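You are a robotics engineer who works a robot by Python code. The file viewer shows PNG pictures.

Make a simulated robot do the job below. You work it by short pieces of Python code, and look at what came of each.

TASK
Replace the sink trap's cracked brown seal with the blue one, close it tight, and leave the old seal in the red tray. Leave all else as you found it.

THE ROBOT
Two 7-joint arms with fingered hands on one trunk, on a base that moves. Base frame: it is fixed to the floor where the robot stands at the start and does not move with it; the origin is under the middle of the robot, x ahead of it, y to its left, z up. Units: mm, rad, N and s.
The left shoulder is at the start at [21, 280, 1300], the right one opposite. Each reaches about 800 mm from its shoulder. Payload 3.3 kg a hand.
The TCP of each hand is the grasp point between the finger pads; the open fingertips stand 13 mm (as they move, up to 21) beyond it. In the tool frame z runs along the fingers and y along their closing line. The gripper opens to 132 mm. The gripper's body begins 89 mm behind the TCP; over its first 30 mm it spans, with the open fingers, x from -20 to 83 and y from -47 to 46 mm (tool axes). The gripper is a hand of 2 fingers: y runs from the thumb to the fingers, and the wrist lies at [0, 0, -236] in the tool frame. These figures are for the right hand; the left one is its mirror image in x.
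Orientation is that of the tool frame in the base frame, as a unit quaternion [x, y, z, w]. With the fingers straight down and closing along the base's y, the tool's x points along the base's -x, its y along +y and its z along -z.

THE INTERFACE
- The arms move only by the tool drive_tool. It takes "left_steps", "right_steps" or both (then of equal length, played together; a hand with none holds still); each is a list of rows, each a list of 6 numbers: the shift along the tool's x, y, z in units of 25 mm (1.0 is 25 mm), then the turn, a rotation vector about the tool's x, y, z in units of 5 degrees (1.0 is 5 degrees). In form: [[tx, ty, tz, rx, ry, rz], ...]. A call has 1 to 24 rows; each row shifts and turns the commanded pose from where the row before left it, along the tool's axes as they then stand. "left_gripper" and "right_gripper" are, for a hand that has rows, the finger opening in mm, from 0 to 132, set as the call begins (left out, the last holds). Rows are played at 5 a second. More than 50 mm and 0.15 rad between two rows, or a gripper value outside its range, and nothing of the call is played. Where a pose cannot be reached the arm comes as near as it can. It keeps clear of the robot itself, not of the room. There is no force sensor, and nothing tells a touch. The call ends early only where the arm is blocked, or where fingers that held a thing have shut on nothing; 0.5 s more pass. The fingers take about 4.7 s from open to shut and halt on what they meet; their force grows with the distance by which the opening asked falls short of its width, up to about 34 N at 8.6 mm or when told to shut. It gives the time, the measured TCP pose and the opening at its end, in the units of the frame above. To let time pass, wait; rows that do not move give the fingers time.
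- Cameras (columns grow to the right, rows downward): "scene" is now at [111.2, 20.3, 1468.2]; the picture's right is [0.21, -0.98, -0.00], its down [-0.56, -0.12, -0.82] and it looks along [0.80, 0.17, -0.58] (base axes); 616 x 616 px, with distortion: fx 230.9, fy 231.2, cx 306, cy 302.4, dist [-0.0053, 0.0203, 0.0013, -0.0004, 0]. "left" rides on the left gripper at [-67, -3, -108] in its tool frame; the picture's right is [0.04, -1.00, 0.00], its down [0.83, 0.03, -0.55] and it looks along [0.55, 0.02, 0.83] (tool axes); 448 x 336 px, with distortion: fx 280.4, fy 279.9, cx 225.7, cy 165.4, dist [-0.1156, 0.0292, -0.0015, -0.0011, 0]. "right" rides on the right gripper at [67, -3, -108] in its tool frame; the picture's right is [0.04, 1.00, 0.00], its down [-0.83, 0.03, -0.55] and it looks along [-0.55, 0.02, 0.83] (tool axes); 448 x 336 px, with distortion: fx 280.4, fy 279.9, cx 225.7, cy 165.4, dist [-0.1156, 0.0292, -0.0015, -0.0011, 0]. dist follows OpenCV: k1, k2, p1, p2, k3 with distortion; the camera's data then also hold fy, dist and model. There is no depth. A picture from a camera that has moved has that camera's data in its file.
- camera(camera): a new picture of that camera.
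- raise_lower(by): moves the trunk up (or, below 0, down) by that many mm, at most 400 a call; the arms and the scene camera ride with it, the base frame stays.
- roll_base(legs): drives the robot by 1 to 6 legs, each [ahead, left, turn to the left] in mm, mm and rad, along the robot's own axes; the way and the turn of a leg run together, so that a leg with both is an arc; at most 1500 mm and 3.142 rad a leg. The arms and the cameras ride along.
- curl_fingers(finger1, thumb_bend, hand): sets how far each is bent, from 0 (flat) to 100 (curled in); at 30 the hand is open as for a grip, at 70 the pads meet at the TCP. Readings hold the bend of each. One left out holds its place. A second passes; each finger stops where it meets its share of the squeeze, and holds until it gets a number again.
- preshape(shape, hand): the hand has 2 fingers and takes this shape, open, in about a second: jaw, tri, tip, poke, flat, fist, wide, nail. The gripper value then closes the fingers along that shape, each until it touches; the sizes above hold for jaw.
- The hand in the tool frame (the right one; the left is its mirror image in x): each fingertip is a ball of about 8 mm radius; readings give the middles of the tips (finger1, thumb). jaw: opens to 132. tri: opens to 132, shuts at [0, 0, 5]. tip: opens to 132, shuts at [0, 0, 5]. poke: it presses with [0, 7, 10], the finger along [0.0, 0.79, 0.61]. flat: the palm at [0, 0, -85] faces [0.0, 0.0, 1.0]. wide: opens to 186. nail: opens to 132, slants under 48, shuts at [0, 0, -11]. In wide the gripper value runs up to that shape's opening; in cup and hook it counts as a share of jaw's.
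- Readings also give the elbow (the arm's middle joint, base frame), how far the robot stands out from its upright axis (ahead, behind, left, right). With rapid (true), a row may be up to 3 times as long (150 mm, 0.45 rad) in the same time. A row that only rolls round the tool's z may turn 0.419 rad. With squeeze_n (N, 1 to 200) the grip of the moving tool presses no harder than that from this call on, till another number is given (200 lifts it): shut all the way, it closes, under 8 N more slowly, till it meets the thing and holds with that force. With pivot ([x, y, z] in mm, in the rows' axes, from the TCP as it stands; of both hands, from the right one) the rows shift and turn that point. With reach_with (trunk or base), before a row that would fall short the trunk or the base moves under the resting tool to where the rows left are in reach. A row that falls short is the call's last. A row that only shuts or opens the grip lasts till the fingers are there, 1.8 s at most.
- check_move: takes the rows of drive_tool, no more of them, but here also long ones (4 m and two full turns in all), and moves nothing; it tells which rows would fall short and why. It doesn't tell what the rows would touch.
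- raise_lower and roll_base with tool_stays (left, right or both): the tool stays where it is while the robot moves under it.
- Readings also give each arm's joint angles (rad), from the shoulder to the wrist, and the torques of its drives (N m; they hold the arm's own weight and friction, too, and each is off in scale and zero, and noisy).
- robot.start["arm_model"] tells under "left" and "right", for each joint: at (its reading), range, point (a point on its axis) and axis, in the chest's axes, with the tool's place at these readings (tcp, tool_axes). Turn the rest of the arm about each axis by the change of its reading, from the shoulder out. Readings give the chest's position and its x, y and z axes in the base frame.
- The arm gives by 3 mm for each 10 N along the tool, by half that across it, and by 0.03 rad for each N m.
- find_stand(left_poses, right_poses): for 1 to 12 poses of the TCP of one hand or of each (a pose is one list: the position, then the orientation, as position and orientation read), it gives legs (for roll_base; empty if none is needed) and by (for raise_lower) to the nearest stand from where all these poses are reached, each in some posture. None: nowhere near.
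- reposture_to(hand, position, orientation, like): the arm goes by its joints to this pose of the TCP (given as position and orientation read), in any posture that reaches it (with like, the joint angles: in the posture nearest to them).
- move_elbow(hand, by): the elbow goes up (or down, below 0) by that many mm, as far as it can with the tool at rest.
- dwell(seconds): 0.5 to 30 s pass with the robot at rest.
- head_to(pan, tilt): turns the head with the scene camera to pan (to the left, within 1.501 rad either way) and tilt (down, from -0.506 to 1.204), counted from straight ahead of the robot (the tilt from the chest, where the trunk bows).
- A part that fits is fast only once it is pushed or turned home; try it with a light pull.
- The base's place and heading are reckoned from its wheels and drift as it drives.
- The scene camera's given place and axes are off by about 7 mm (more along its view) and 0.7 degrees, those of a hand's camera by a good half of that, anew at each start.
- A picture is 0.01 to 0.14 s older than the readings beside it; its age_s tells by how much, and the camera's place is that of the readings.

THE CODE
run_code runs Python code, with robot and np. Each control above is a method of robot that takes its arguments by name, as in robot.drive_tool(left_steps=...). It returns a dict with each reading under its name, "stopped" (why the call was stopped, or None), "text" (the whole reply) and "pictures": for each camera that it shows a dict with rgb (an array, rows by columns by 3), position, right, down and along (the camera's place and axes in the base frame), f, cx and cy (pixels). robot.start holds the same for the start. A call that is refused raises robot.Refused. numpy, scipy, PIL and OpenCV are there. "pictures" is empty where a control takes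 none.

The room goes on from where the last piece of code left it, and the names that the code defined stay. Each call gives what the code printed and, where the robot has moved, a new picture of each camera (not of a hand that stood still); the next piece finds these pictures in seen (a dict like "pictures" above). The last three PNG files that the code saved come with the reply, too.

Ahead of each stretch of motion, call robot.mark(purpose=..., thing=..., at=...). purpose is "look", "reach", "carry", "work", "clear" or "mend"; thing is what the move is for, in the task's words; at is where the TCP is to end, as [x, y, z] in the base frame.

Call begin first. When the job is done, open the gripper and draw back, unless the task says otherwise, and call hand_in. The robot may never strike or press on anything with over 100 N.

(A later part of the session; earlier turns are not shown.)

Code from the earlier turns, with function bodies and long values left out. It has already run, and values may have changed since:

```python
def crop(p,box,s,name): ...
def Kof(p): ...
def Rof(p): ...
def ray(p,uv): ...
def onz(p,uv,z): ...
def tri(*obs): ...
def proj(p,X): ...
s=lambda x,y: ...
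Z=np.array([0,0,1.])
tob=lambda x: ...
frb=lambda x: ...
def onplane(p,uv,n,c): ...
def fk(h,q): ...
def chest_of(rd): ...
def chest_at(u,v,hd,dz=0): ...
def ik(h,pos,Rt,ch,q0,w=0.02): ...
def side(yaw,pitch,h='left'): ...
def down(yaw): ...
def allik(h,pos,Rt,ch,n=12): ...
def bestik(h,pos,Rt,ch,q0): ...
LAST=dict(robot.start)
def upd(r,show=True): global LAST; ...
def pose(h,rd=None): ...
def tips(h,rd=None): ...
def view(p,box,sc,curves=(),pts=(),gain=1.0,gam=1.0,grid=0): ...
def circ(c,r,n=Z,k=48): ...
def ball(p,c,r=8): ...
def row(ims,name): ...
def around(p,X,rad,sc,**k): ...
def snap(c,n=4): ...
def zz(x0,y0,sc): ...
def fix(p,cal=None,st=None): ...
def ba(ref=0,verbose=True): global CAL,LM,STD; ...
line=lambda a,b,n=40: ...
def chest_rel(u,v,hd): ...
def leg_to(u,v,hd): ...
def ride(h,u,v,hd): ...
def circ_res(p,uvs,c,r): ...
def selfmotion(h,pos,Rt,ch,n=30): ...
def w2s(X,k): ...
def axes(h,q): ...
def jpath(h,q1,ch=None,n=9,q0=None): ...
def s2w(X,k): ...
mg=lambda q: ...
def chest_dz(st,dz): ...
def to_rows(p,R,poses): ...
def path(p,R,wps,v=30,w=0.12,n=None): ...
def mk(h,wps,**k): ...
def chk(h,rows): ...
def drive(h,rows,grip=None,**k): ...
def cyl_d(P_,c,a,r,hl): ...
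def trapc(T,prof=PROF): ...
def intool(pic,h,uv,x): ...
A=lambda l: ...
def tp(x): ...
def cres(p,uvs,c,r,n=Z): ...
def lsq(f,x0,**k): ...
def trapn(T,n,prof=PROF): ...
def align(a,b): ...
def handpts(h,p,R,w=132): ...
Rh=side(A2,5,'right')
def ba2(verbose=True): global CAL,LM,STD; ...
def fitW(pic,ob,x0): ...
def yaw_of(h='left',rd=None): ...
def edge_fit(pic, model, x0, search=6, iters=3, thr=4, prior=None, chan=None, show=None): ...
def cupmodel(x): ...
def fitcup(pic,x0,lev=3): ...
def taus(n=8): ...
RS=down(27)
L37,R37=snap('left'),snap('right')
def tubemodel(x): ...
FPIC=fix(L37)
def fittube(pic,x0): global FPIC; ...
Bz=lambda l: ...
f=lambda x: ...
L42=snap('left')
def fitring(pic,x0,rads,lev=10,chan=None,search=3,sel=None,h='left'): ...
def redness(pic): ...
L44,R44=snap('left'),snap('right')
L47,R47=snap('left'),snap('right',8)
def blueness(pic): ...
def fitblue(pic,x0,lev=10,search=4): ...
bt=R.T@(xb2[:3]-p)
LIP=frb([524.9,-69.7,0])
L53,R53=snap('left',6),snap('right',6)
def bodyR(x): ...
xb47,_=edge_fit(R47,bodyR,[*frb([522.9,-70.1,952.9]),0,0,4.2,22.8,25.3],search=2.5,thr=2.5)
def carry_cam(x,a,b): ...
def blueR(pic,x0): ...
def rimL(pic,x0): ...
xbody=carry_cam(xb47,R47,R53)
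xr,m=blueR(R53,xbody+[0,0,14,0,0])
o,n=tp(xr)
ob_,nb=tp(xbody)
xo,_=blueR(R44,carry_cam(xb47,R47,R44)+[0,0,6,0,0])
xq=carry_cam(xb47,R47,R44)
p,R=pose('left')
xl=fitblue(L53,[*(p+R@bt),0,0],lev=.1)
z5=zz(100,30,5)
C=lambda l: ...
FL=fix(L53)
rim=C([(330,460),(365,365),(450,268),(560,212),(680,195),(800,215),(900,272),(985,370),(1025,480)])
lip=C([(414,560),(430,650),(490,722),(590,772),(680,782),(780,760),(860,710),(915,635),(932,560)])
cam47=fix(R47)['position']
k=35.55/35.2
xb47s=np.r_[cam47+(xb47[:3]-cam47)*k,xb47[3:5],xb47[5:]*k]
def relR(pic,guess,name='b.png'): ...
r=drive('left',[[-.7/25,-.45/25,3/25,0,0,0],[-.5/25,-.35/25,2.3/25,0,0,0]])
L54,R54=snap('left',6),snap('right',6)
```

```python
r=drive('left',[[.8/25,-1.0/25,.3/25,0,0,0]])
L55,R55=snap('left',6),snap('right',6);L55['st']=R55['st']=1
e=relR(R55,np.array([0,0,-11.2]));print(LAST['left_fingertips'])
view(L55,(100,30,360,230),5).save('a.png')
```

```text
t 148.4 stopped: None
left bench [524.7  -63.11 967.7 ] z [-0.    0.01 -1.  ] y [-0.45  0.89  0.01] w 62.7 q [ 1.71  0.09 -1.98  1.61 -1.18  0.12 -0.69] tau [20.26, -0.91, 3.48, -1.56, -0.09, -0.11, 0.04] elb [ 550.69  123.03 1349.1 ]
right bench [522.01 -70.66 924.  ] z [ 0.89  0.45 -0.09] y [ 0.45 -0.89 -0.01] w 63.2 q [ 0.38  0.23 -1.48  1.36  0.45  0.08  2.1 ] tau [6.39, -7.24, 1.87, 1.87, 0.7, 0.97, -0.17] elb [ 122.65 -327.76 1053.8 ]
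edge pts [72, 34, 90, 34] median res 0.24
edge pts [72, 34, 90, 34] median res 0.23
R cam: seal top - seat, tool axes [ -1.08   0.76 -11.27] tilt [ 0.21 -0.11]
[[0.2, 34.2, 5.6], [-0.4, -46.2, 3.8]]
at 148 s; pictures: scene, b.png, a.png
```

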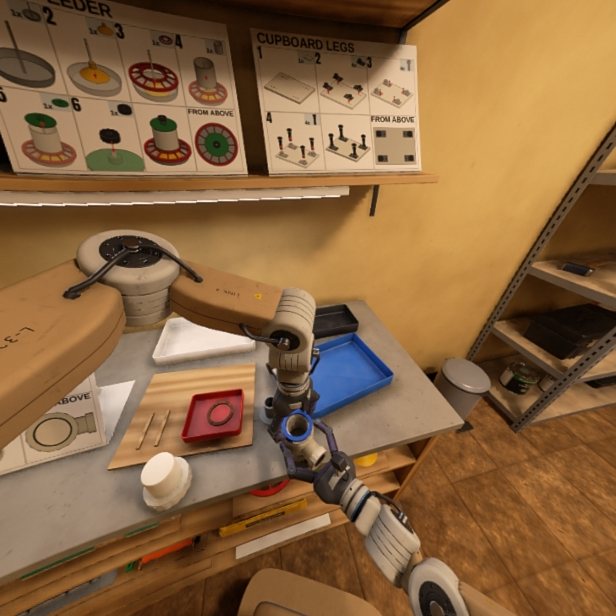

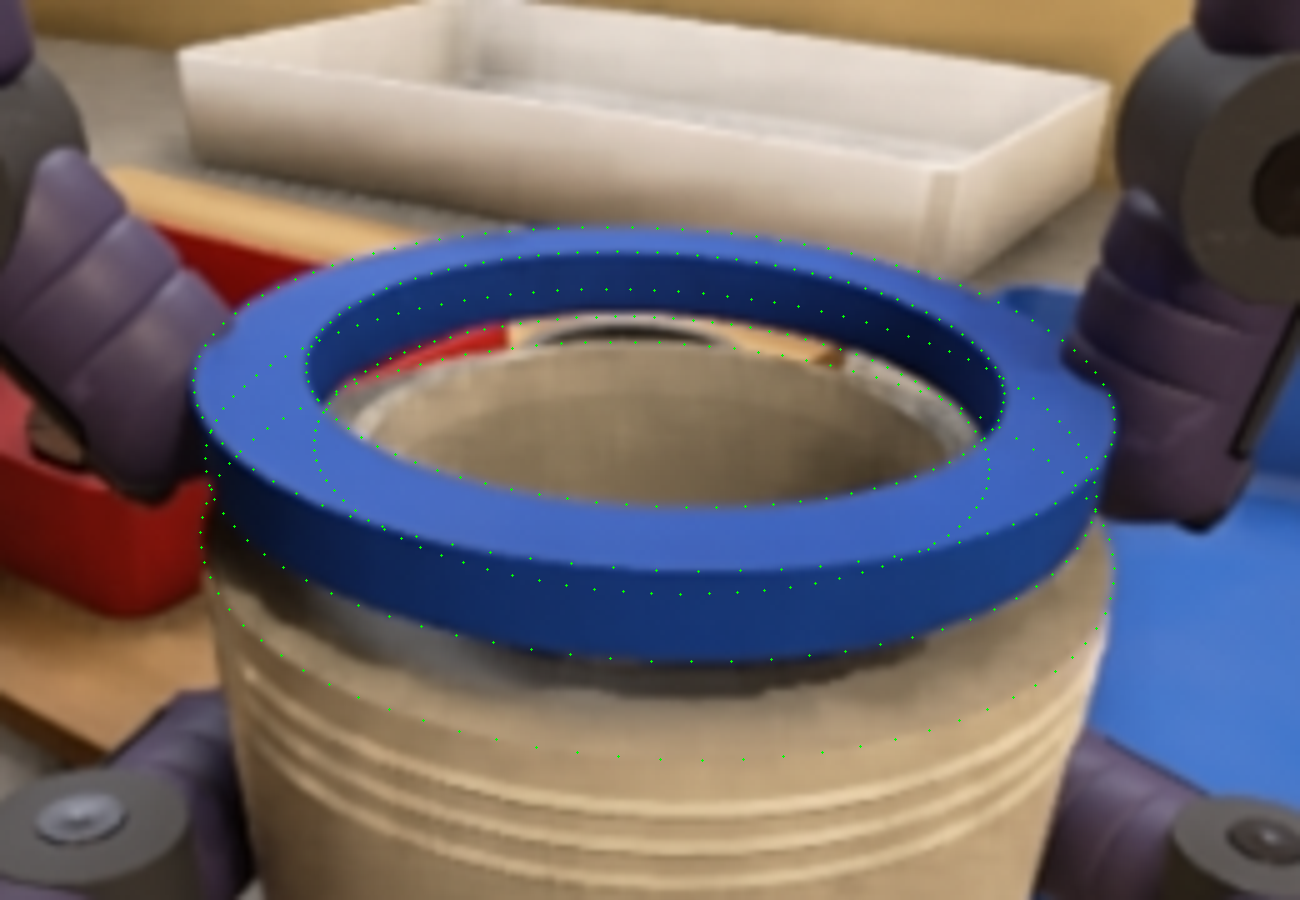

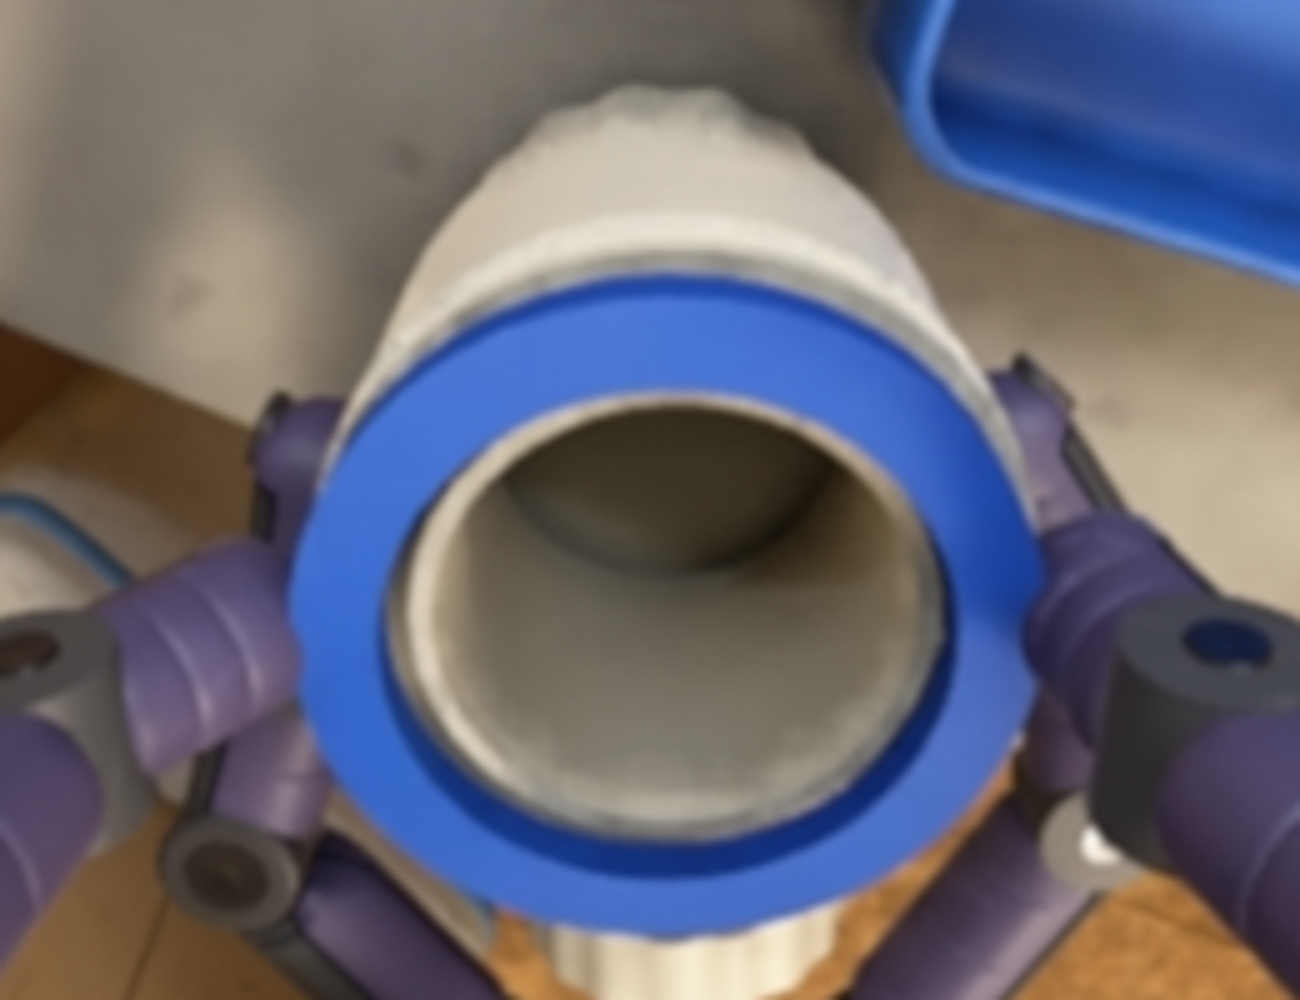

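```python
r=drive('left',[[.85/25,-.7/25,.3/25,0,0,0]])
L56,R56=snap('left',6),snap('right',6);L56['st']=R56['st']=1
e=relR(R56,np.array([0,0,-11.0]))
if np.linalg.norm(e[:2])<.65:
    r=drive('left',[[0,0,a/25,0,0,0] for a in (.8,.8,1.2,1.2,1.2)])
    L57,R57=snap('left',6),snap('right',6);L57['st']=R57['st']=1
    e=relR(R57,np.array([0,0,-7.0]));view(L57,(100,30,360,230),5).save('a.png')
print(LAST['left_fingertips'])
```

```text
t 148.9 stopped: None
left bench [524.65 -63.64 967.3 ] z [-0.    0.01 -1.  ] y [-0.45  0.89  0.01] w 62.7 q [ 1.71  0.09 -1.98  1.6  -1.18  0.12 -0.69] tau [20.4, -0.89, 3.42, -1.53, -0.01, -0.16, 0.01] elb [ 549.97  122.61 1347.7 ]
right bench [522.01 -70.66 924.  ] z [ 0.89  0.45 -0.09] y [ 0.45 -0.89 -0.01] w 63.2 q [ 0.38  0.23 -1.48  1.36  0.45  0.08  2.1 ] tau [6.36, -6.04, 1.25, 1.82, 0.74, 0.93, -0.19] elb [ 122.65 -327.76 1053.8 ]
edge pts [72, 36, 90, 33] median res 0.24
edge pts [72, 36, 90, 33] median res 0.24
R cam: seal top - seat, tool axes [ -0.65   0.2  -11.11] tilt [ 0.26 -0.14]
[[0.2, 34.2, 5.6], [-0.4, -46.2, 3.8]]
at 149 s; pictures: scene, b.png
```

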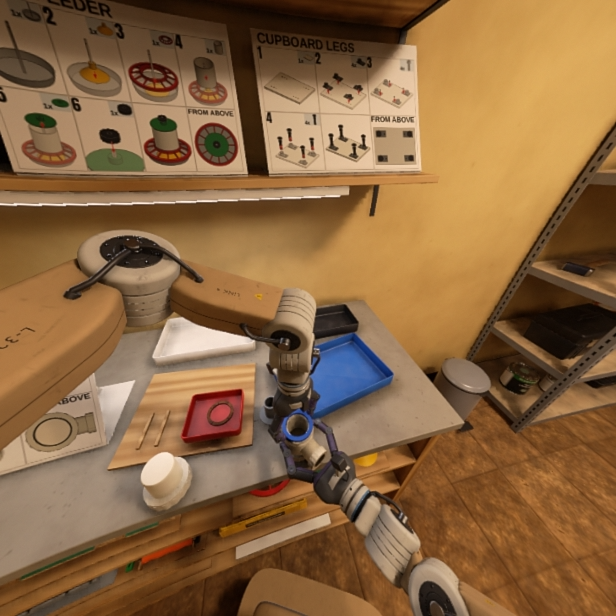

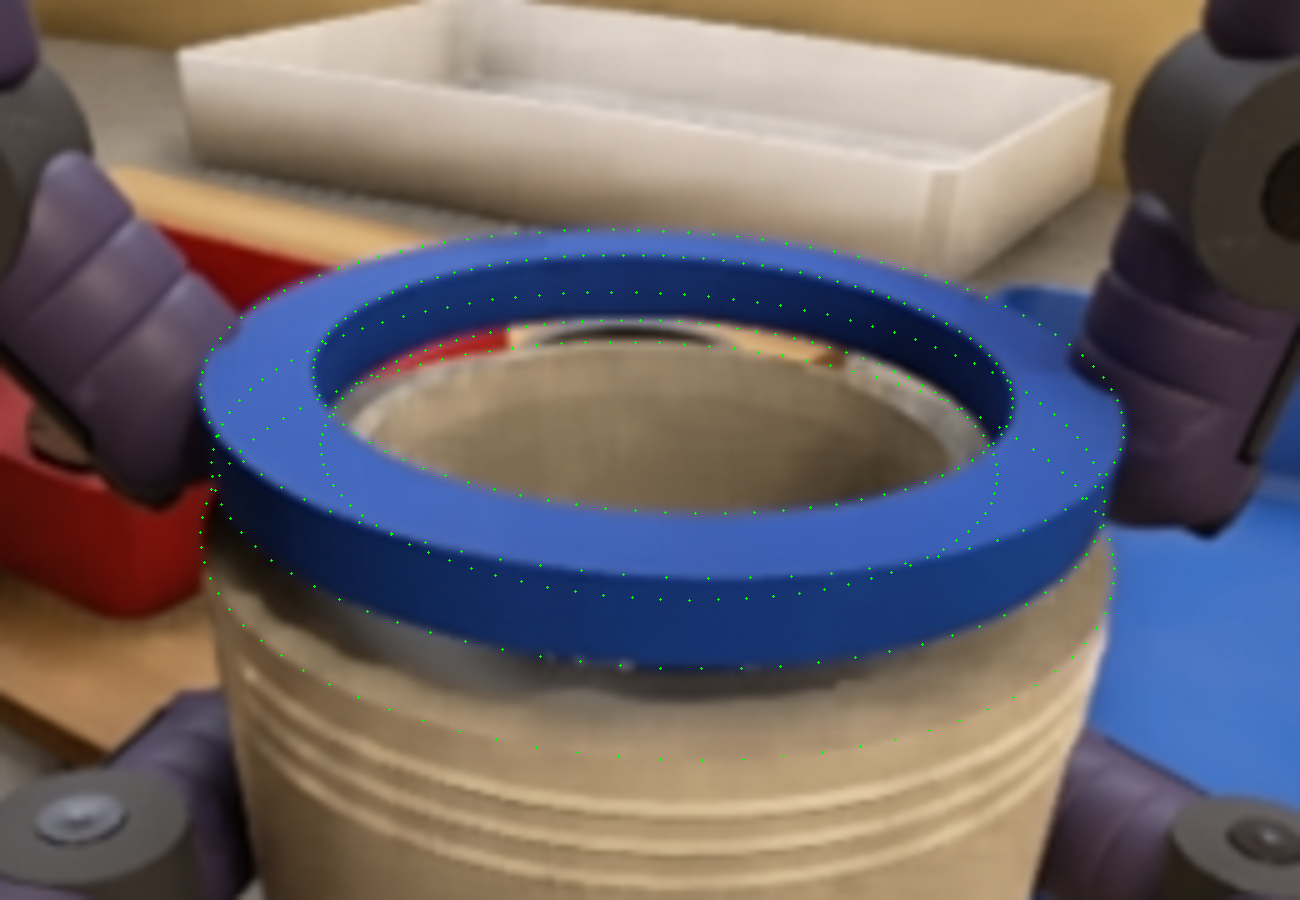

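```python
r=drive('left',[[.3/25,0,.6/25,0,0,0]]+[[0,0,a/25,0,0,0] for a in (.9,1.2,1.2,1.2)])
L57,R57=snap('left',6),snap('right',6);L57['st']=R57['st']=1
e=relR(R57,np.array([0,0,-7.0]));view(L57,(100,30,360,230),5).save('a.png')
print(LAST['left_fingertips'])
```

```text
t 150.2 stopped: None
left bench [524.83 -64.63 963.1 ] z [-0.    0.01 -1.  ] y [-0.45  0.89  0.01] w 62.4 q [ 1.7   0.08 -1.98  1.59 -1.17  0.12 -0.7 ] tau [18.38, -1.04, 2.61, -1.39, 0.13, -0.05, -0.05] elb [ 552.22  121.71 1347.5 ]
right bench [521.91 -70.69 923.9 ] z [ 0.89  0.45 -0.09] y [ 0.46 -0.89 -0.  ] w 63.2 q [ 0.38  0.22 -1.48  1.36  0.45  0.08  2.1 ] tau [6.87, -6.31, 1.49, 1.46, 0.66, 0.98, -0.17] elb [ 122.65 -327.76 1053.8 ]
edge pts [72, 36, 89, 31] median res 0.21
edge pts [72, 36, 89, 29] median res 0.22
R cam: seal top - seat, tool axes [ 0.05 -0.11 -8.8 ] tilt [ 0.28 -0.1 ]
[[0.2, 34.2, 5.6], [-0.4, -46.2, 3.8]]
at 150 s; pictures: scene, b.png, a.png
```

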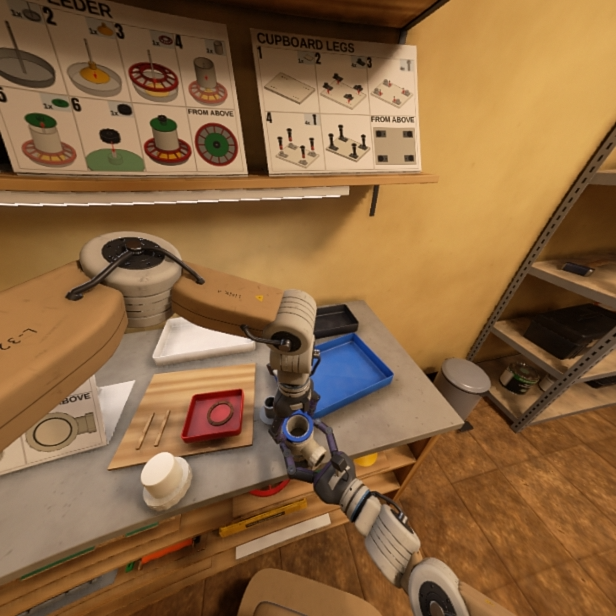

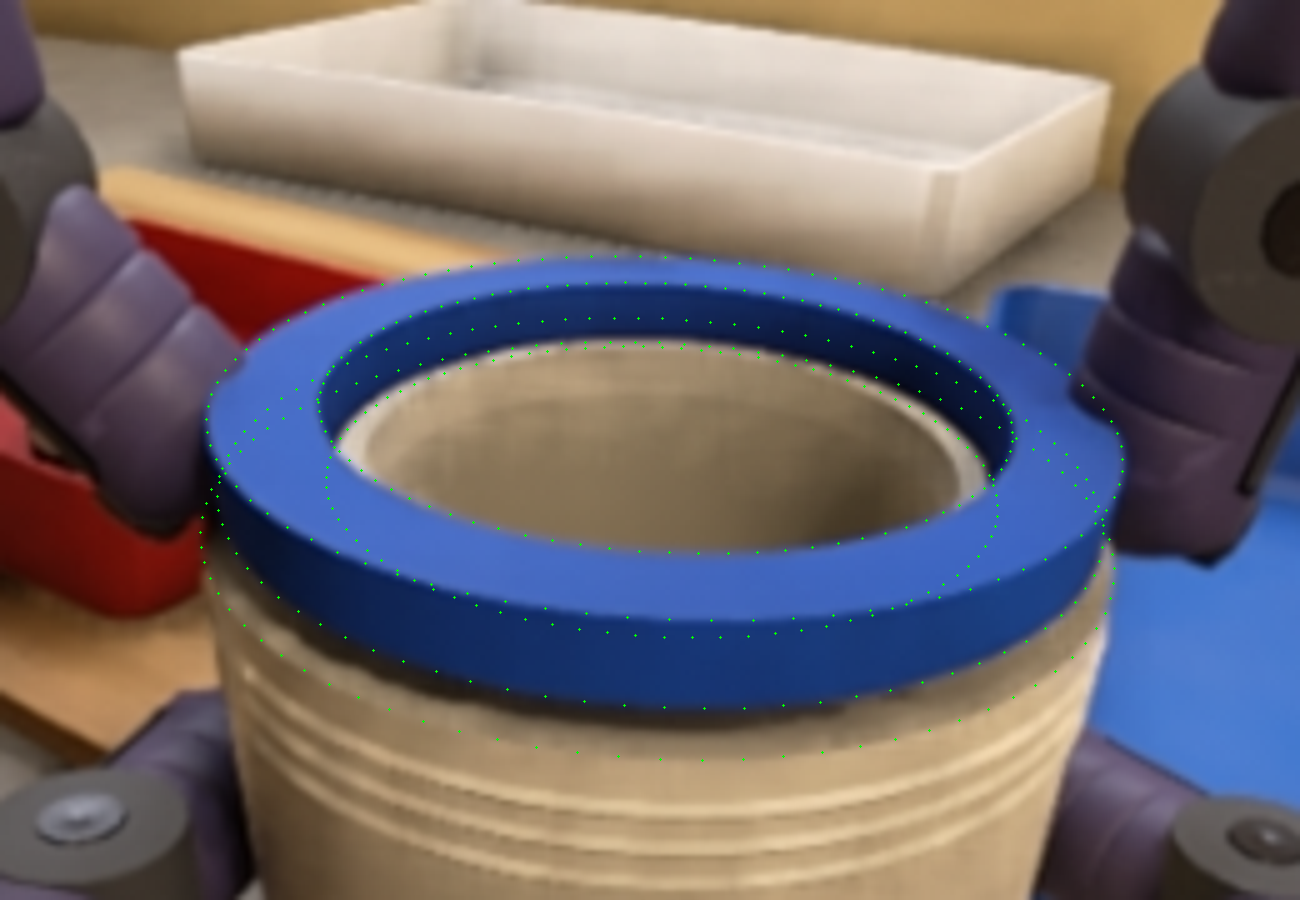

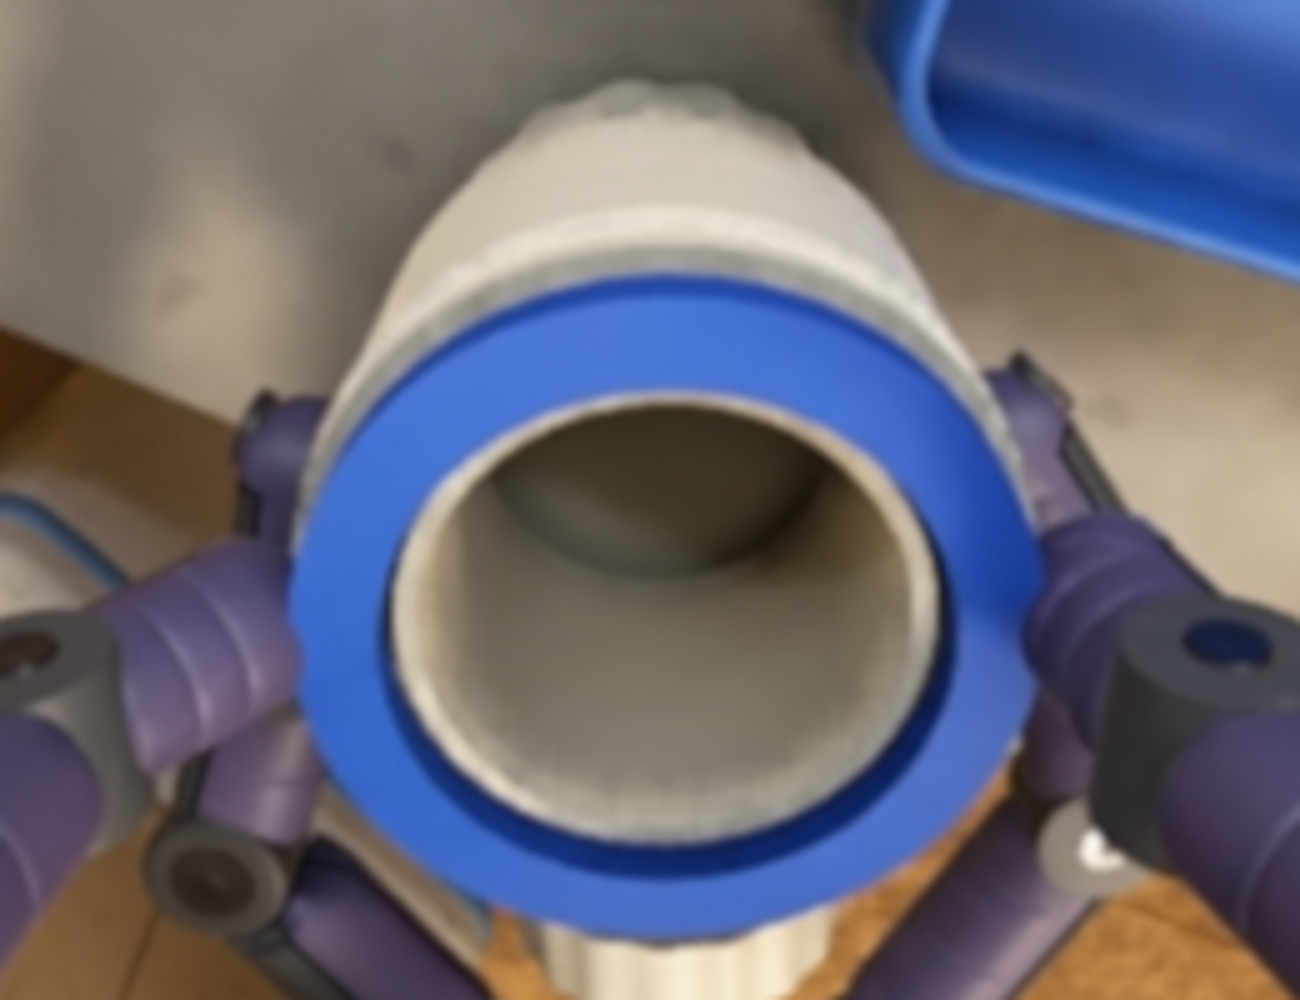

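```python
robot.mark(purpose='clear',thing="blue seal",at=pose('left')[0].tolist())
r=drive('left',[[0]*6],92)
L58,R58=snap('left',6),snap('right',6);L58['st']=R58['st']=1
e=relR(R58,np.array([0,0,-6.0]));view(L58,(100,30,360,230),5).save('a.png')
print(LAST['left_fingertips'])
```

```text
t 151.5 stopped: None
left bench [523.45 -64.52 961.4 ] z [-0.    0.01 -1.  ] y [-0.45  0.89  0.01] w 95.2 q [ 1.7   0.08 -1.98  1.59 -1.17  0.12 -0.7 ] tau [21.11, -0.12, 3.42, -1.38, -0.01, -0.18, 0.0] elb [ 549.67  122.21 1343.2 ]
right bench [522.01 -70.66 924.  ] z [ 0.89  0.45 -0.09] y [ 0.45 -0.89 -0.01] w 63.2 q [ 0.38  0.23 -1.48  1.36  0.45  0.08  2.1 ] tau [6.57, -5.86, 1.6, 1.84, 0.79, 0.9, -0.21] elb [ 122.65 -327.76 1053.8 ]
edge pts [72, 36, 84, 5] median res 0.25
edge pts [72, 36, 84, 5] median res 0.25
R cam: seal top - seat, tool axes [-0.55 -0.05 -5.71] tilt [-0.12  0.  ]
[[-0.1, 54.9, 5.5], [0.3, -54.6, 5.4]]
at 151 s; pictures: scene, left, b.png, a.png
```

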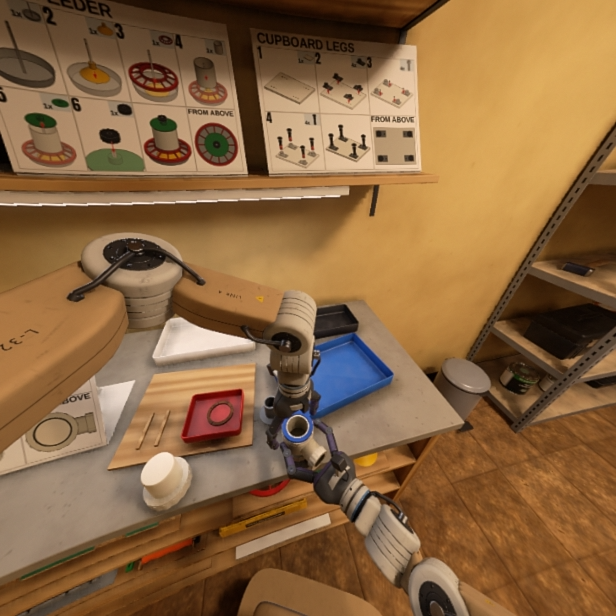

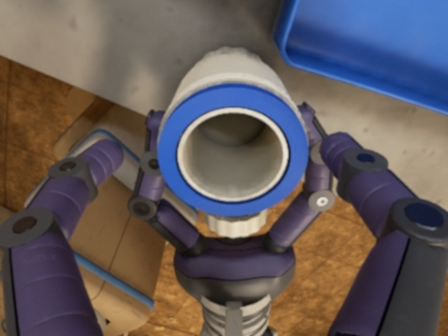

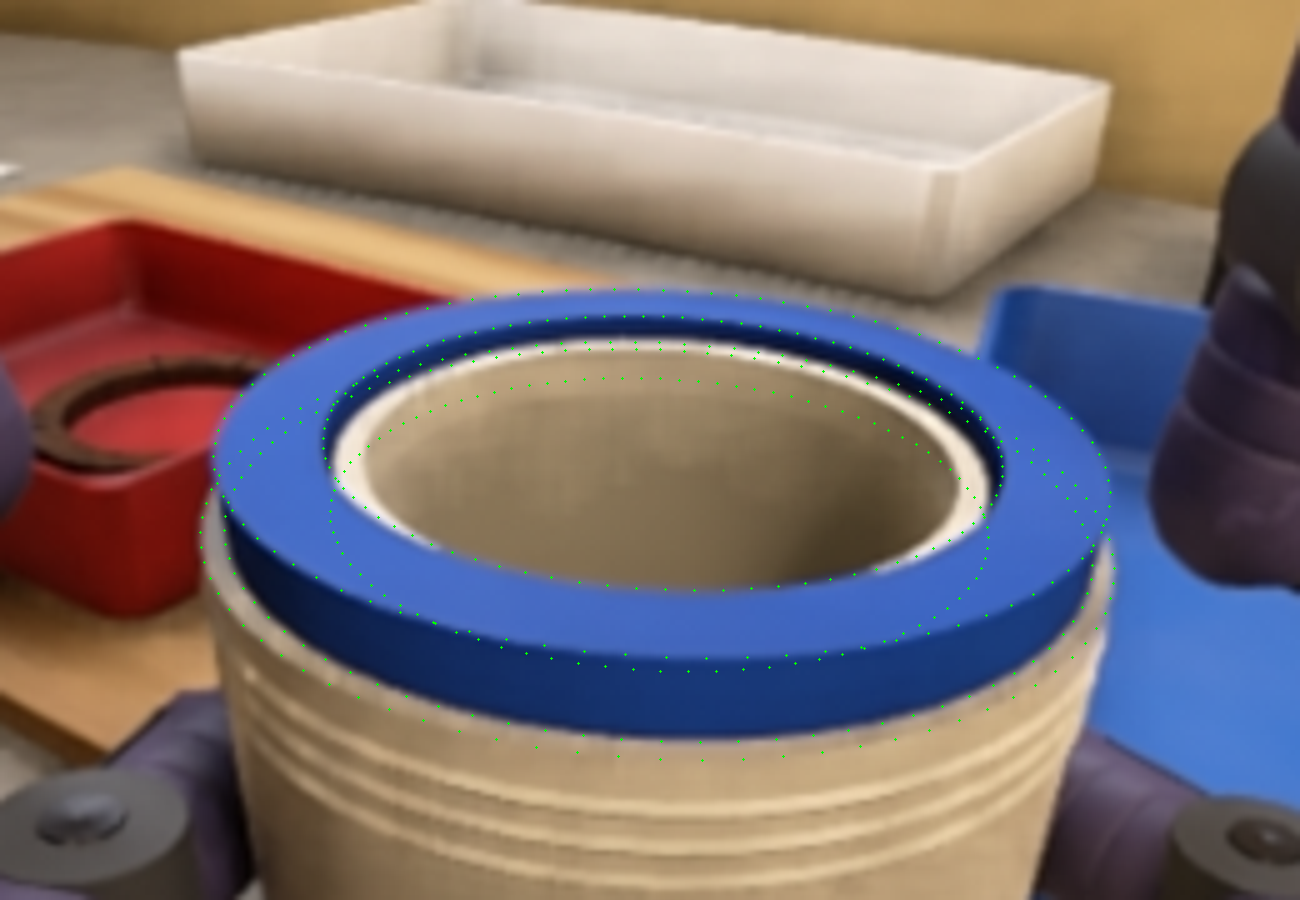

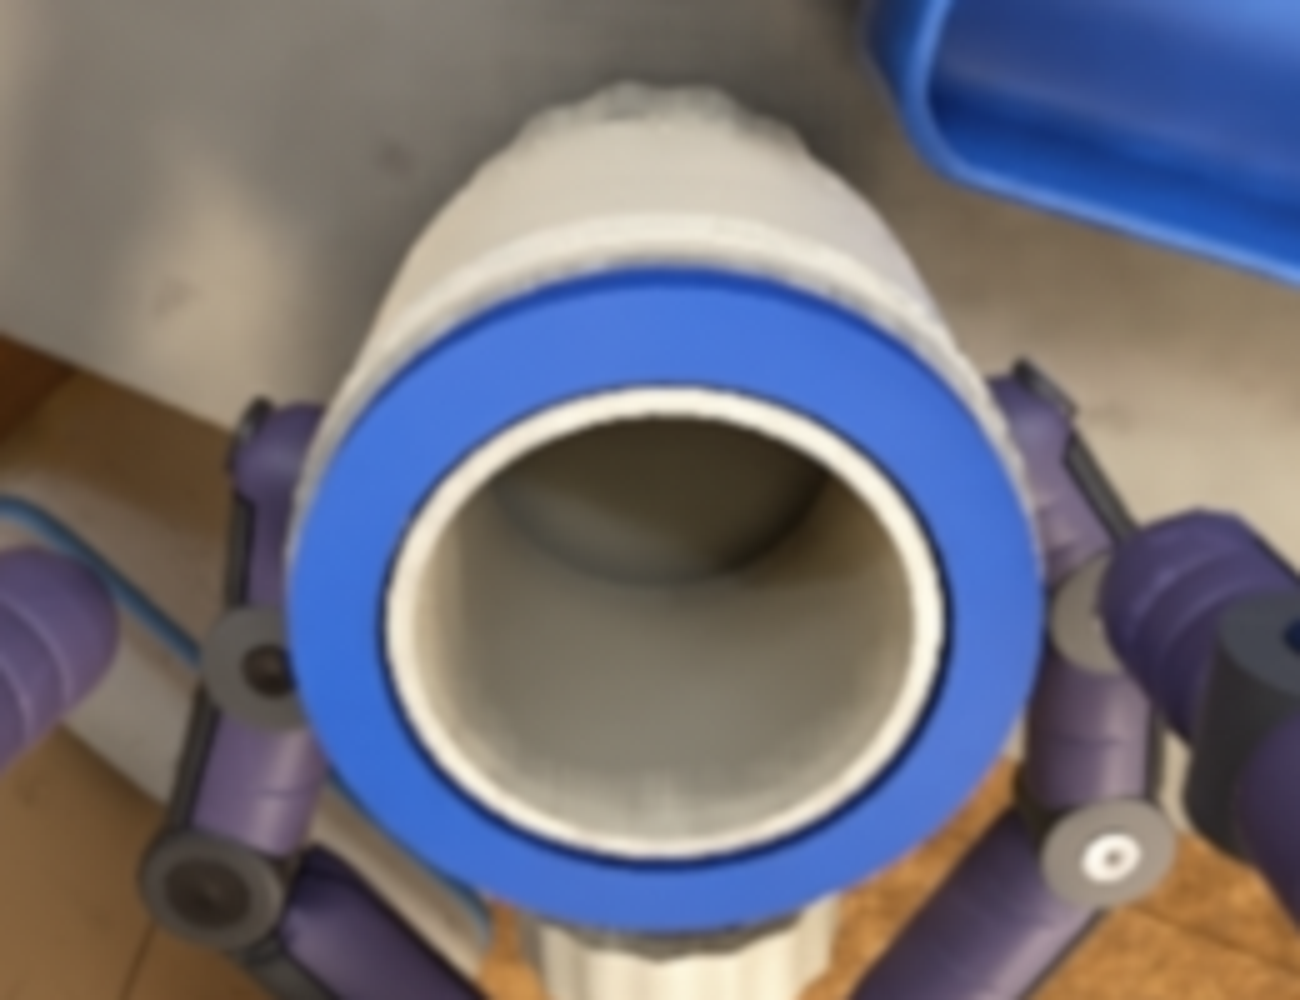

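```python
def fittube2(pic,x0,lev=.5):
    # start from the dark bore's centre, then fit edges
    fp=fix(pic);g=pic['rgb'].astype(float).mean(2);u,v=proj(fp,x0[:3]+48.4*Z)[0]
    from scipy.ndimage import label
    yy,xx=np.mgrid[:g.shape[0],:g.shape[1]];rpx=14.4*280/((x0[:3]+48.4*Z-fp['position'])@fp['along']);d=np.hypot(xx-u,yy-v)
    t=.5*(np.percentile(g[d<rpx*.6],80)+np.percentile(g[d<rpx*1.3],88));lab,_=label(g<t);m=lab==lab[int(v),int(u)]
    c=onz(fp,(xx[m].mean(),yy[m].mean()),x0[2]+48.4);print('bore px',m.sum(),round(np.pi*rpx**2*.8))
    global FPIC;FPIC=fp
    x,_=edge_fit(pic,lambda x:tubemodel(np.r_[x,48.4,14.4]),np.r_[c[:2],x0[2],0,0],search=3,prior=lambda x:lev*x[3:5]);p,R=pose('left',pic['rd']);o,n=tp(x)
    print('flange top',tob(o),'n',tob(n),'in tool',R.T@(o-p),np.degrees(R.T@n)[:2]);return x
x42=fittube2(L42,np.r_[frb([622,-18,882]),0,0],5)
p,R=pose('left');Pt=x42[:3]*[1,1,0]+917*Z
robot.mark(purpose='reach',thing="sink trap's black tube",at=Pt.tolist())
r=drive('left',mk('left',[(p+25*Z,RS),(frb([575,-42,990]),RS),(Pt+50*Z,RS),(Pt+30*Z,RS)],v=22))
L59=snap('left');L59['st']=1
x59=fittube2(L59,x42,5)
p,R=pose('left');Pt=x59[:3]*[1,1,0]+917*Z+RS@[.7,.5,0]
r=drive('left',mk('left',[(Pt,RS)],v=10),52)
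L60=snap('left');L60['st']=1
x60=fittube2(L60,x59,5);print(LAST['left_fingertips'])
view(fix(L60),(60,0,400,260),3,gam=.8,curves=[circ(c,r_,n_) for c,r_,n_,_ in tubemodel(np.r_[x60,48.4,14.4])]).save('a.png')
```

```text
bore px 3168 3278
edge pts [49, 90] median res 0.24
flange top [619.4  -20.57 880.05] n [0.01 0.   1.  ] in tool [ 3.77 -0.71 35.85] [-0.79 -0.25]
t 153.6 stopped: None
left bench [618.12 -17.71 948.6 ] z [ 0.01  0.   -1.  ] y [-0.46  0.89  0.  ] w 95.4 q [ 1.69  0.24 -2.08  1.4  -1.11  0.18 -1.02] tau [23.02, -0.4, 3.14, -1.64, -0.02, -0.24, 0.02] elb [ 568.36  165.27 1338.8 ]
right bench [522.15 -70.42 924.  ] z [ 0.89  0.45 -0.09] y [ 0.45 -0.89 -0.01] w 63.2 q [ 0.38  0.23 -1.48  1.36  0.45  0.08  2.1 ] tau [6.59, -6.2, 1.66, 2.16, 0.7, 0.94, -0.19] elb [ 122.65 -327.76 1053.8 ]
bore px 2292 2024
edge pts [50, 90] median res 0.01
flange top [619.75 -21.56 880.69] n [0.01 0.   1.  ] in tool [ 0.87 -4.24 67.9 ] [-0.92 -0.05]
t 154.9 stopped: None
left bench [620.42 -22.36 916.  ] z [ 0. -0. -1.] y [-0.46  0.89 -0.  ] w 52.4 q [ 1.61  0.2  -2.11  1.3  -1.06  0.16 -1.06] tau [22.44, -0.73, 3.16, -1.45, 0.05, -0.26, 0.1] elb [ 567.05  155.83 1316.6 ]
right bench [522.12 -70.32 924.  ] z [ 0.89  0.45 -0.09] y [ 0.45 -0.89 -0.01] w 63.2 q [ 0.38  0.23 -1.48  1.36  0.45  0.08  2.1 ] tau [7.02, -5.44, 1.73, 1.36, 0.68, 0.98, -0.2] elb [ 122.65 -327.76 1053.8 ]
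bore px 3198 3118
edge pts [49, 90] median res 0.22
flange top [620.44 -20.47 878.9 ] n [ 0.01 -0.    1.  ] in tool [-0.89  1.74 37.1 ] [-0.72 -0.51]
[[0.4, 32.9, 5.3], [-0.5, -36.9, 4.7]]
at 155 s; pictures: scene, left, a.png
```

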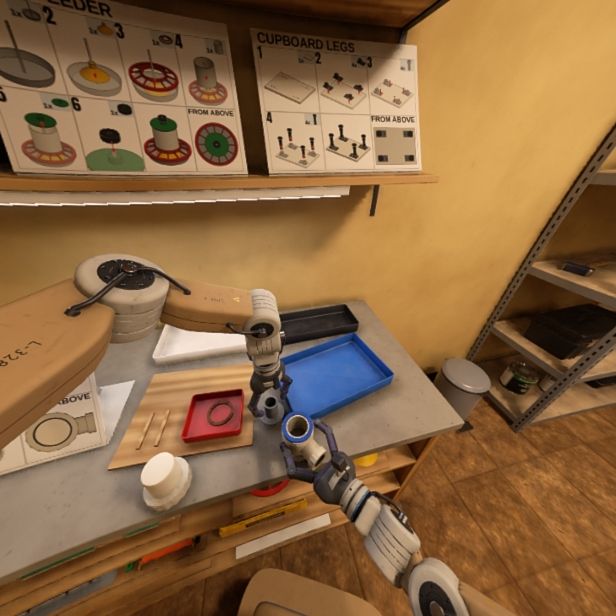

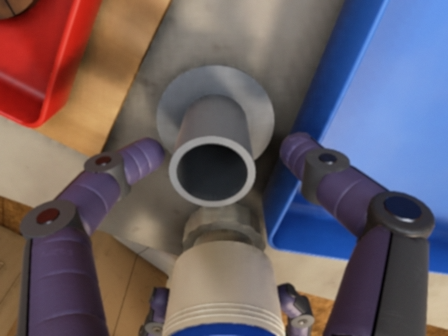

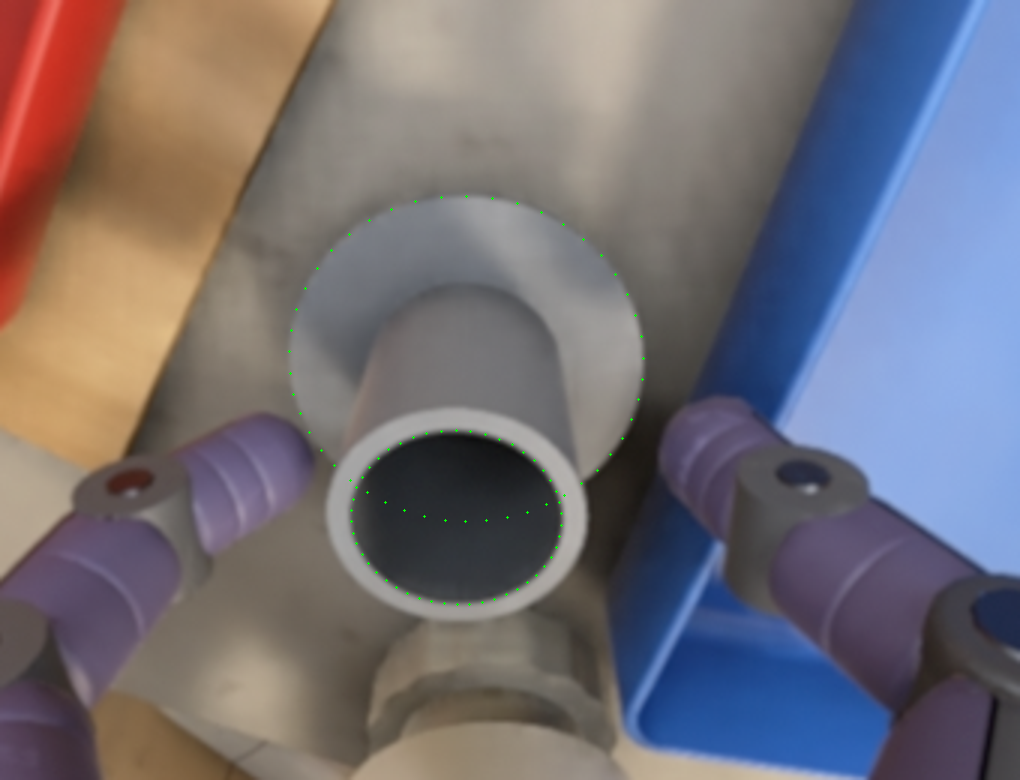

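```python
r=drive('left',[[-.4/25,2.6/25,0,0,0,0]])
r=drive('left',[[0]*6]*2,0,squeeze_n=15)
L61=snap('left');L61['st']=1;x61=fittube2(L61,x60);print(LAST['left_fingertips'])
p,R=pose('left');tt=R.T@(x61[:3]-p)
Ph_=LIP+992*Z-RS@tt
robot.mark(purpose='carry',thing="sink trap's black tube",at=(Ph_-26*Z).tolist())
r=drive('left',mk('left',[(p+40*Z,RS),(frb([610,-25,1025]),RS),(frb([560,-52,1042]),RS),(Ph_+6*Z,RS),(Ph_,RS)],v=24))
L62,R62=snap('left'),snap('right',6);L62['st']=R62['st']=1
p,R=pose('left');x62=fittube2(L62,np.r_[p+R@tt,0,0])
def relT(pic,guess,name='b.png'):
    xbody=carry_cam(xb47s,R47,pic);cam=fix(pic)['position']
    def m(x):
        o,n=tp(x);near=lambda uv,X:((cam-X)*(X-o)*[1,1,0]).sum(1)>0
        return [(o,32.8,n,lambda uv,X:(X-o)@Rh[:,2]<20),(o-4*n,32.8,n,near),(o,17.55,n,near)]
    x=xbody+np.r_[RS@guess,0,0]
    for s_ in (7,4,3): x,_=edge_fit(pic,m,x,search=s_,thr=2,prior=lambda x:.3*x[3:5])
    o,n=tp(x);ob_,nb=tp(xbody);print('flange top - seat',RS.T@(o-ob_),'tilt',np.degrees(RS.T@(n-nb))[:2],'spigot end',RS.T@(o-20*n-ob_))
    view(fix(pic),(100,0,360,180),5,gam=.8,curves=[circ(c,r_,n_,90) for c,r_,n_,_ in m(x)]+[circ(ob_,35.55,nb,90),circ(o-18*n,21.5,n)]).save(name);return RS.T@(o-20*n-ob_)
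g=RS.T@(x62[:3]-(LIP+955.5*Z));print(g)
e=relT(R62,g)
```

```text
t 155.6 stopped: None
left bench [620.27 -21.15 916.5 ] z [ 0. -0. -1.] y [-0.46  0.89 -0.  ] w 52.8 q [ 1.61  0.21 -2.11  1.32 -1.06  0.15 -1.06] tau [23.64, -0.46, 3.05, -1.35, -0.08, -0.06, -0.04] elb [ 568.26  158.47 1314.5 ]
right bench [522.12 -70.32 923.9 ] z [ 0.89  0.45 -0.09] y [ 0.46 -0.89 -0.  ] w 63.2 q [ 0.38  0.23 -1.48  1.36  0.45  0.08  2.1 ] tau [6.89, -5.98, 1.42, 1.67, 0.76, 0.88, -0.26] elb [ 122.65 -327.76 1053.8 ]
t 157.0 stopped: None
left bench [620.58 -18.98 916.6 ] z [ 0. -0. -1.] y [-0.46  0.89 -0.  ] w 31.9 q [ 1.61  0.21 -2.11  1.32 -1.06  0.15 -1.06] tau [22.49, -0.95, 3.07, -1.36, 0.01, -0.19, -0.02] elb [ 568.94  159.71 1315.5 ]
right bench [522.21 -70.29 924.  ] z [ 0.89  0.45 -0.09] y [ 0.45 -0.89 -0.  ] w 63.2 q [ 0.38  0.23 -1.48  1.36  0.45  0.08  2.1 ] tau [6.14, -5.18, 1.21, 2.06, 0.73, 0.8, -0.25] elb [ 122.65 -327.76 1053.8 ]
bore px 3187 3000
edge pts [49, 90] median res 0.23
flange top [620.83 -20.23 880.32] n [0.01 0.01 1.  ] in tool [ 0.34 -1.16 36.28] [-0.77 -0.03]
[[0.0, 23.0, 4.1], [0.1, -22.7, 3.9]]
t 159.5 stopped: None
left bench [ 526.36  -69.5  1028.1 ] z [-0.  0. -1.] y [-0.45  0.89  0.  ] w 31.9 q [ 1.89  0.09 -1.97  1.66 -1.18  0.28 -0.64] tau [19.75, 0.06, 3.49, -1.94, 0.02, -0.29, -0.06] elb [ 542.18  128.26 1400.  ]
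right bench [521.86 -70.5  924.  ] z [ 0.89  0.45 -0.09] y [ 0.46 -0.89 -0.  ] w 63.2 q [ 0.38  0.23 -1.48  1.36  0.45  0.08  2.1 ] tau [6.71, -5.05, 1.95, 1.71, 0.94, 0.91, -0.28] elb [ 120.96 -326.59 1048.  ]
bore px 3199 3072
edge pts [41, 90] median res 0.01
flange top [525.07 -68.61 993.52] n [-0. -0.  1.] in tool [ 0.61  1.29 34.58] [0.41 0.13]
[ -0.65   0.89 -38.02]
edge pts [23, 36, 0] median res 0.12
edge pts [23, 36, 0] median res 0.09
edge pts [23, 36, 0] median res 0.15
flange top - seat [ -0.58   0.66 -38.34] tilt [0.16 0.09] spigot end [ -0.69   0.59 -18.34]
at 159 s; pictures: scene, left, b.png
```

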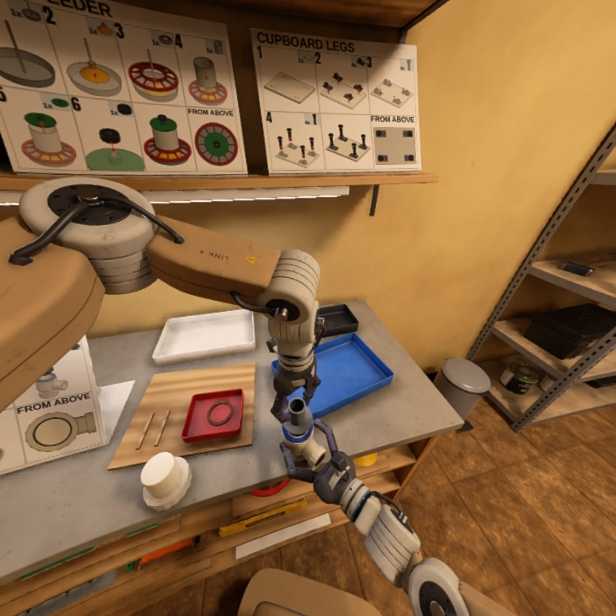

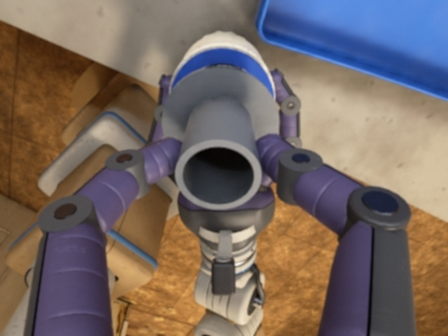

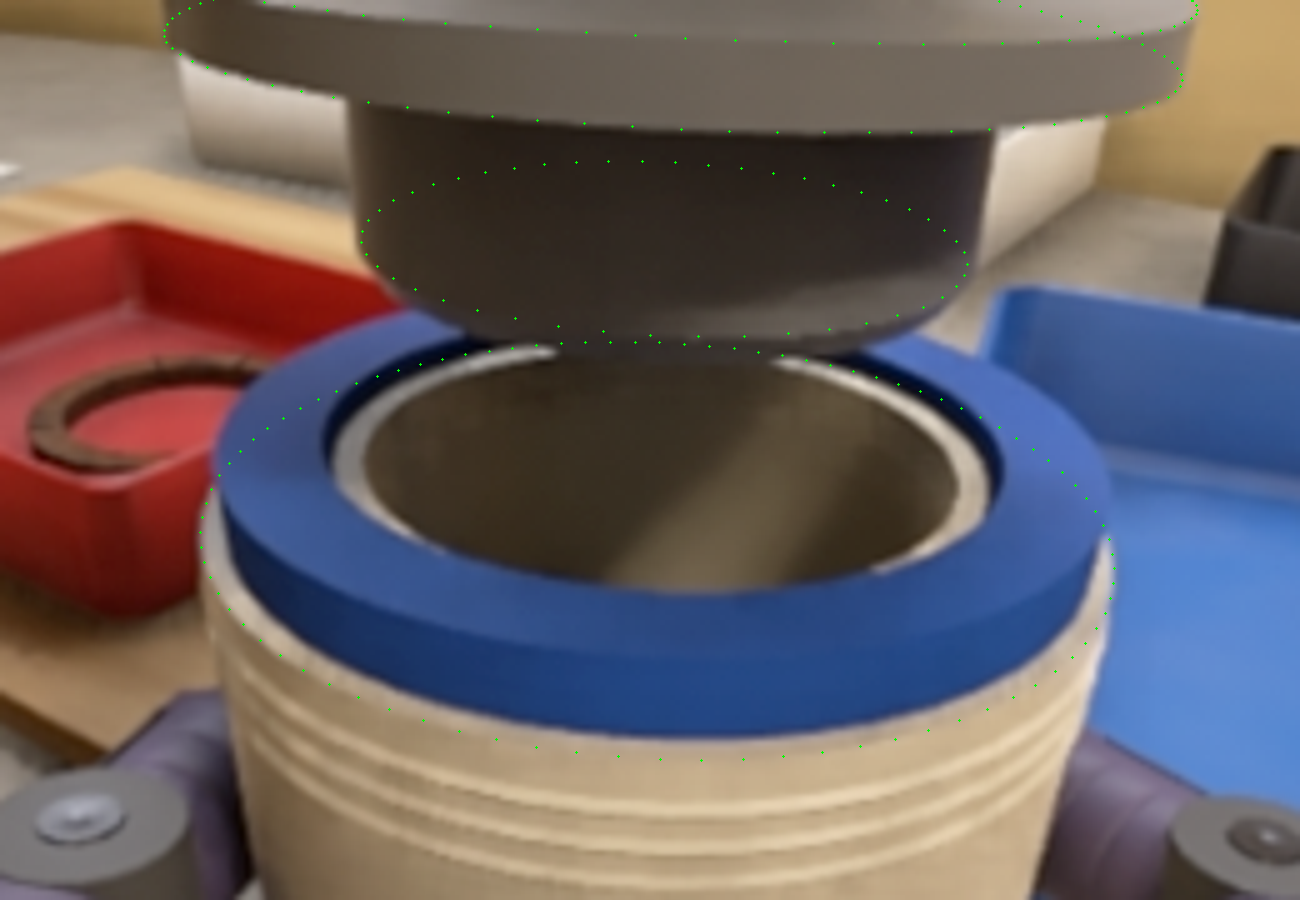

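```python
r=drive('left',[[.3/25,-.3/25,6/25,0,0,0],[.2/25,-.2/25,6/25,0,0,0]])
R63=snap('right',6);R63['st']=1
e=relT(R63,np.array([0,0,-26.3]),'a.png')
if np.linalg.norm(e[:2])<1.6:
    dz=-e[2]+20-9.7
    r=drive('left',[[-.6*e[0]/25,-.6*e[1]/25,1.5/25,0,0,0]]+[[0,0,(dz-1.5)*a/25,0,0,0] for a in (.15,.2,.25,.25,.15)])
    R64,L64=snap('right',6),snap('left');R64['st']=L64['st']=1
    e=relT(R64,np.array([0,0,-10.]))
    print('original:');relT(R37,np.array([0,0,-10.]),'c.png')
```

```text
t 160.3 stopped: None
left bench [ 524.52  -69.62 1018.1 ] z [-0.01 -0.   -1.  ] y [-0.45  0.89  0.  ] w 31.9 q [ 1.86  0.08 -1.98  1.65 -1.16  0.26 -0.64] tau [19.99, -0.51, 3.15, -2.25, 0.0, -0.26, -0.02] elb [ 543.92  122.3  1392.1 ]
right bench [521.86 -70.5  924.  ] z [ 0.89  0.45 -0.09] y [ 0.46 -0.89 -0.01] w 63.2 q [ 0.38  0.23 -1.48  1.36  0.45  0.08  2.1 ] tau [6.81, -5.09, 1.76, 2.13, 0.99, 0.9, -0.24] elb [ 120.96 -326.59 1048.  ]
edge pts [61, 36, 40] median res 0.17
edge pts [60, 36, 40] median res 0.24
edge pts [60, 36, 40] median res 0.24
flange top - seat [ -0.01   0.71 -26.35] tilt [-0.25  0.16] spigot end [ 0.03  0.62 -6.35]
t 161.8 stopped: None
left bench [ 525.91  -70.46 1000.4 ] z [-0. -0. -1.] y [-0.45  0.89  0.  ] w 31.9 q [ 1.82  0.07 -2.    1.64 -1.15  0.22 -0.65] tau [18.82, -0.36, 3.3, -0.98, 0.11, 0.22, 0.01] elb [ 543.67  123.17 1382.  ]
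right bench [521.76 -70.53 924.  ] z [ 0.89  0.45 -0.09] y [ 0.45 -0.89 -0.  ] w 63.2 q [ 0.38  0.23 -1.48  1.36  0.45  0.08  2.1 ] tau [6.88, -5.84, 1.87, 1.79, 1.09, 0.88, -0.26] elb [ 120.96 -326.59 1048.  ]
edge pts [59, 31, 40] median res 0.22
edge pts [58, 33, 40] median res 0.25
edge pts [58, 33, 40] median res 0.25
flange top - seat [ 0.53  0.06 -9.49] tilt [-0.03  0.04] spigot end [ 0.49 -0.01 10.51]
original:
edge pts [64, 26, 40] median res 0.17
edge pts [64, 28, 40] median res 0.25
edge pts [64, 28, 40] median res 0.24
flange top - seat [-0.56  0.55 -9.39] tilt [-0.1   0.04] spigot end [-0.59  0.49 10.61]
at 162 s; pictures: scene, left, a.png, b.png, c.png
```

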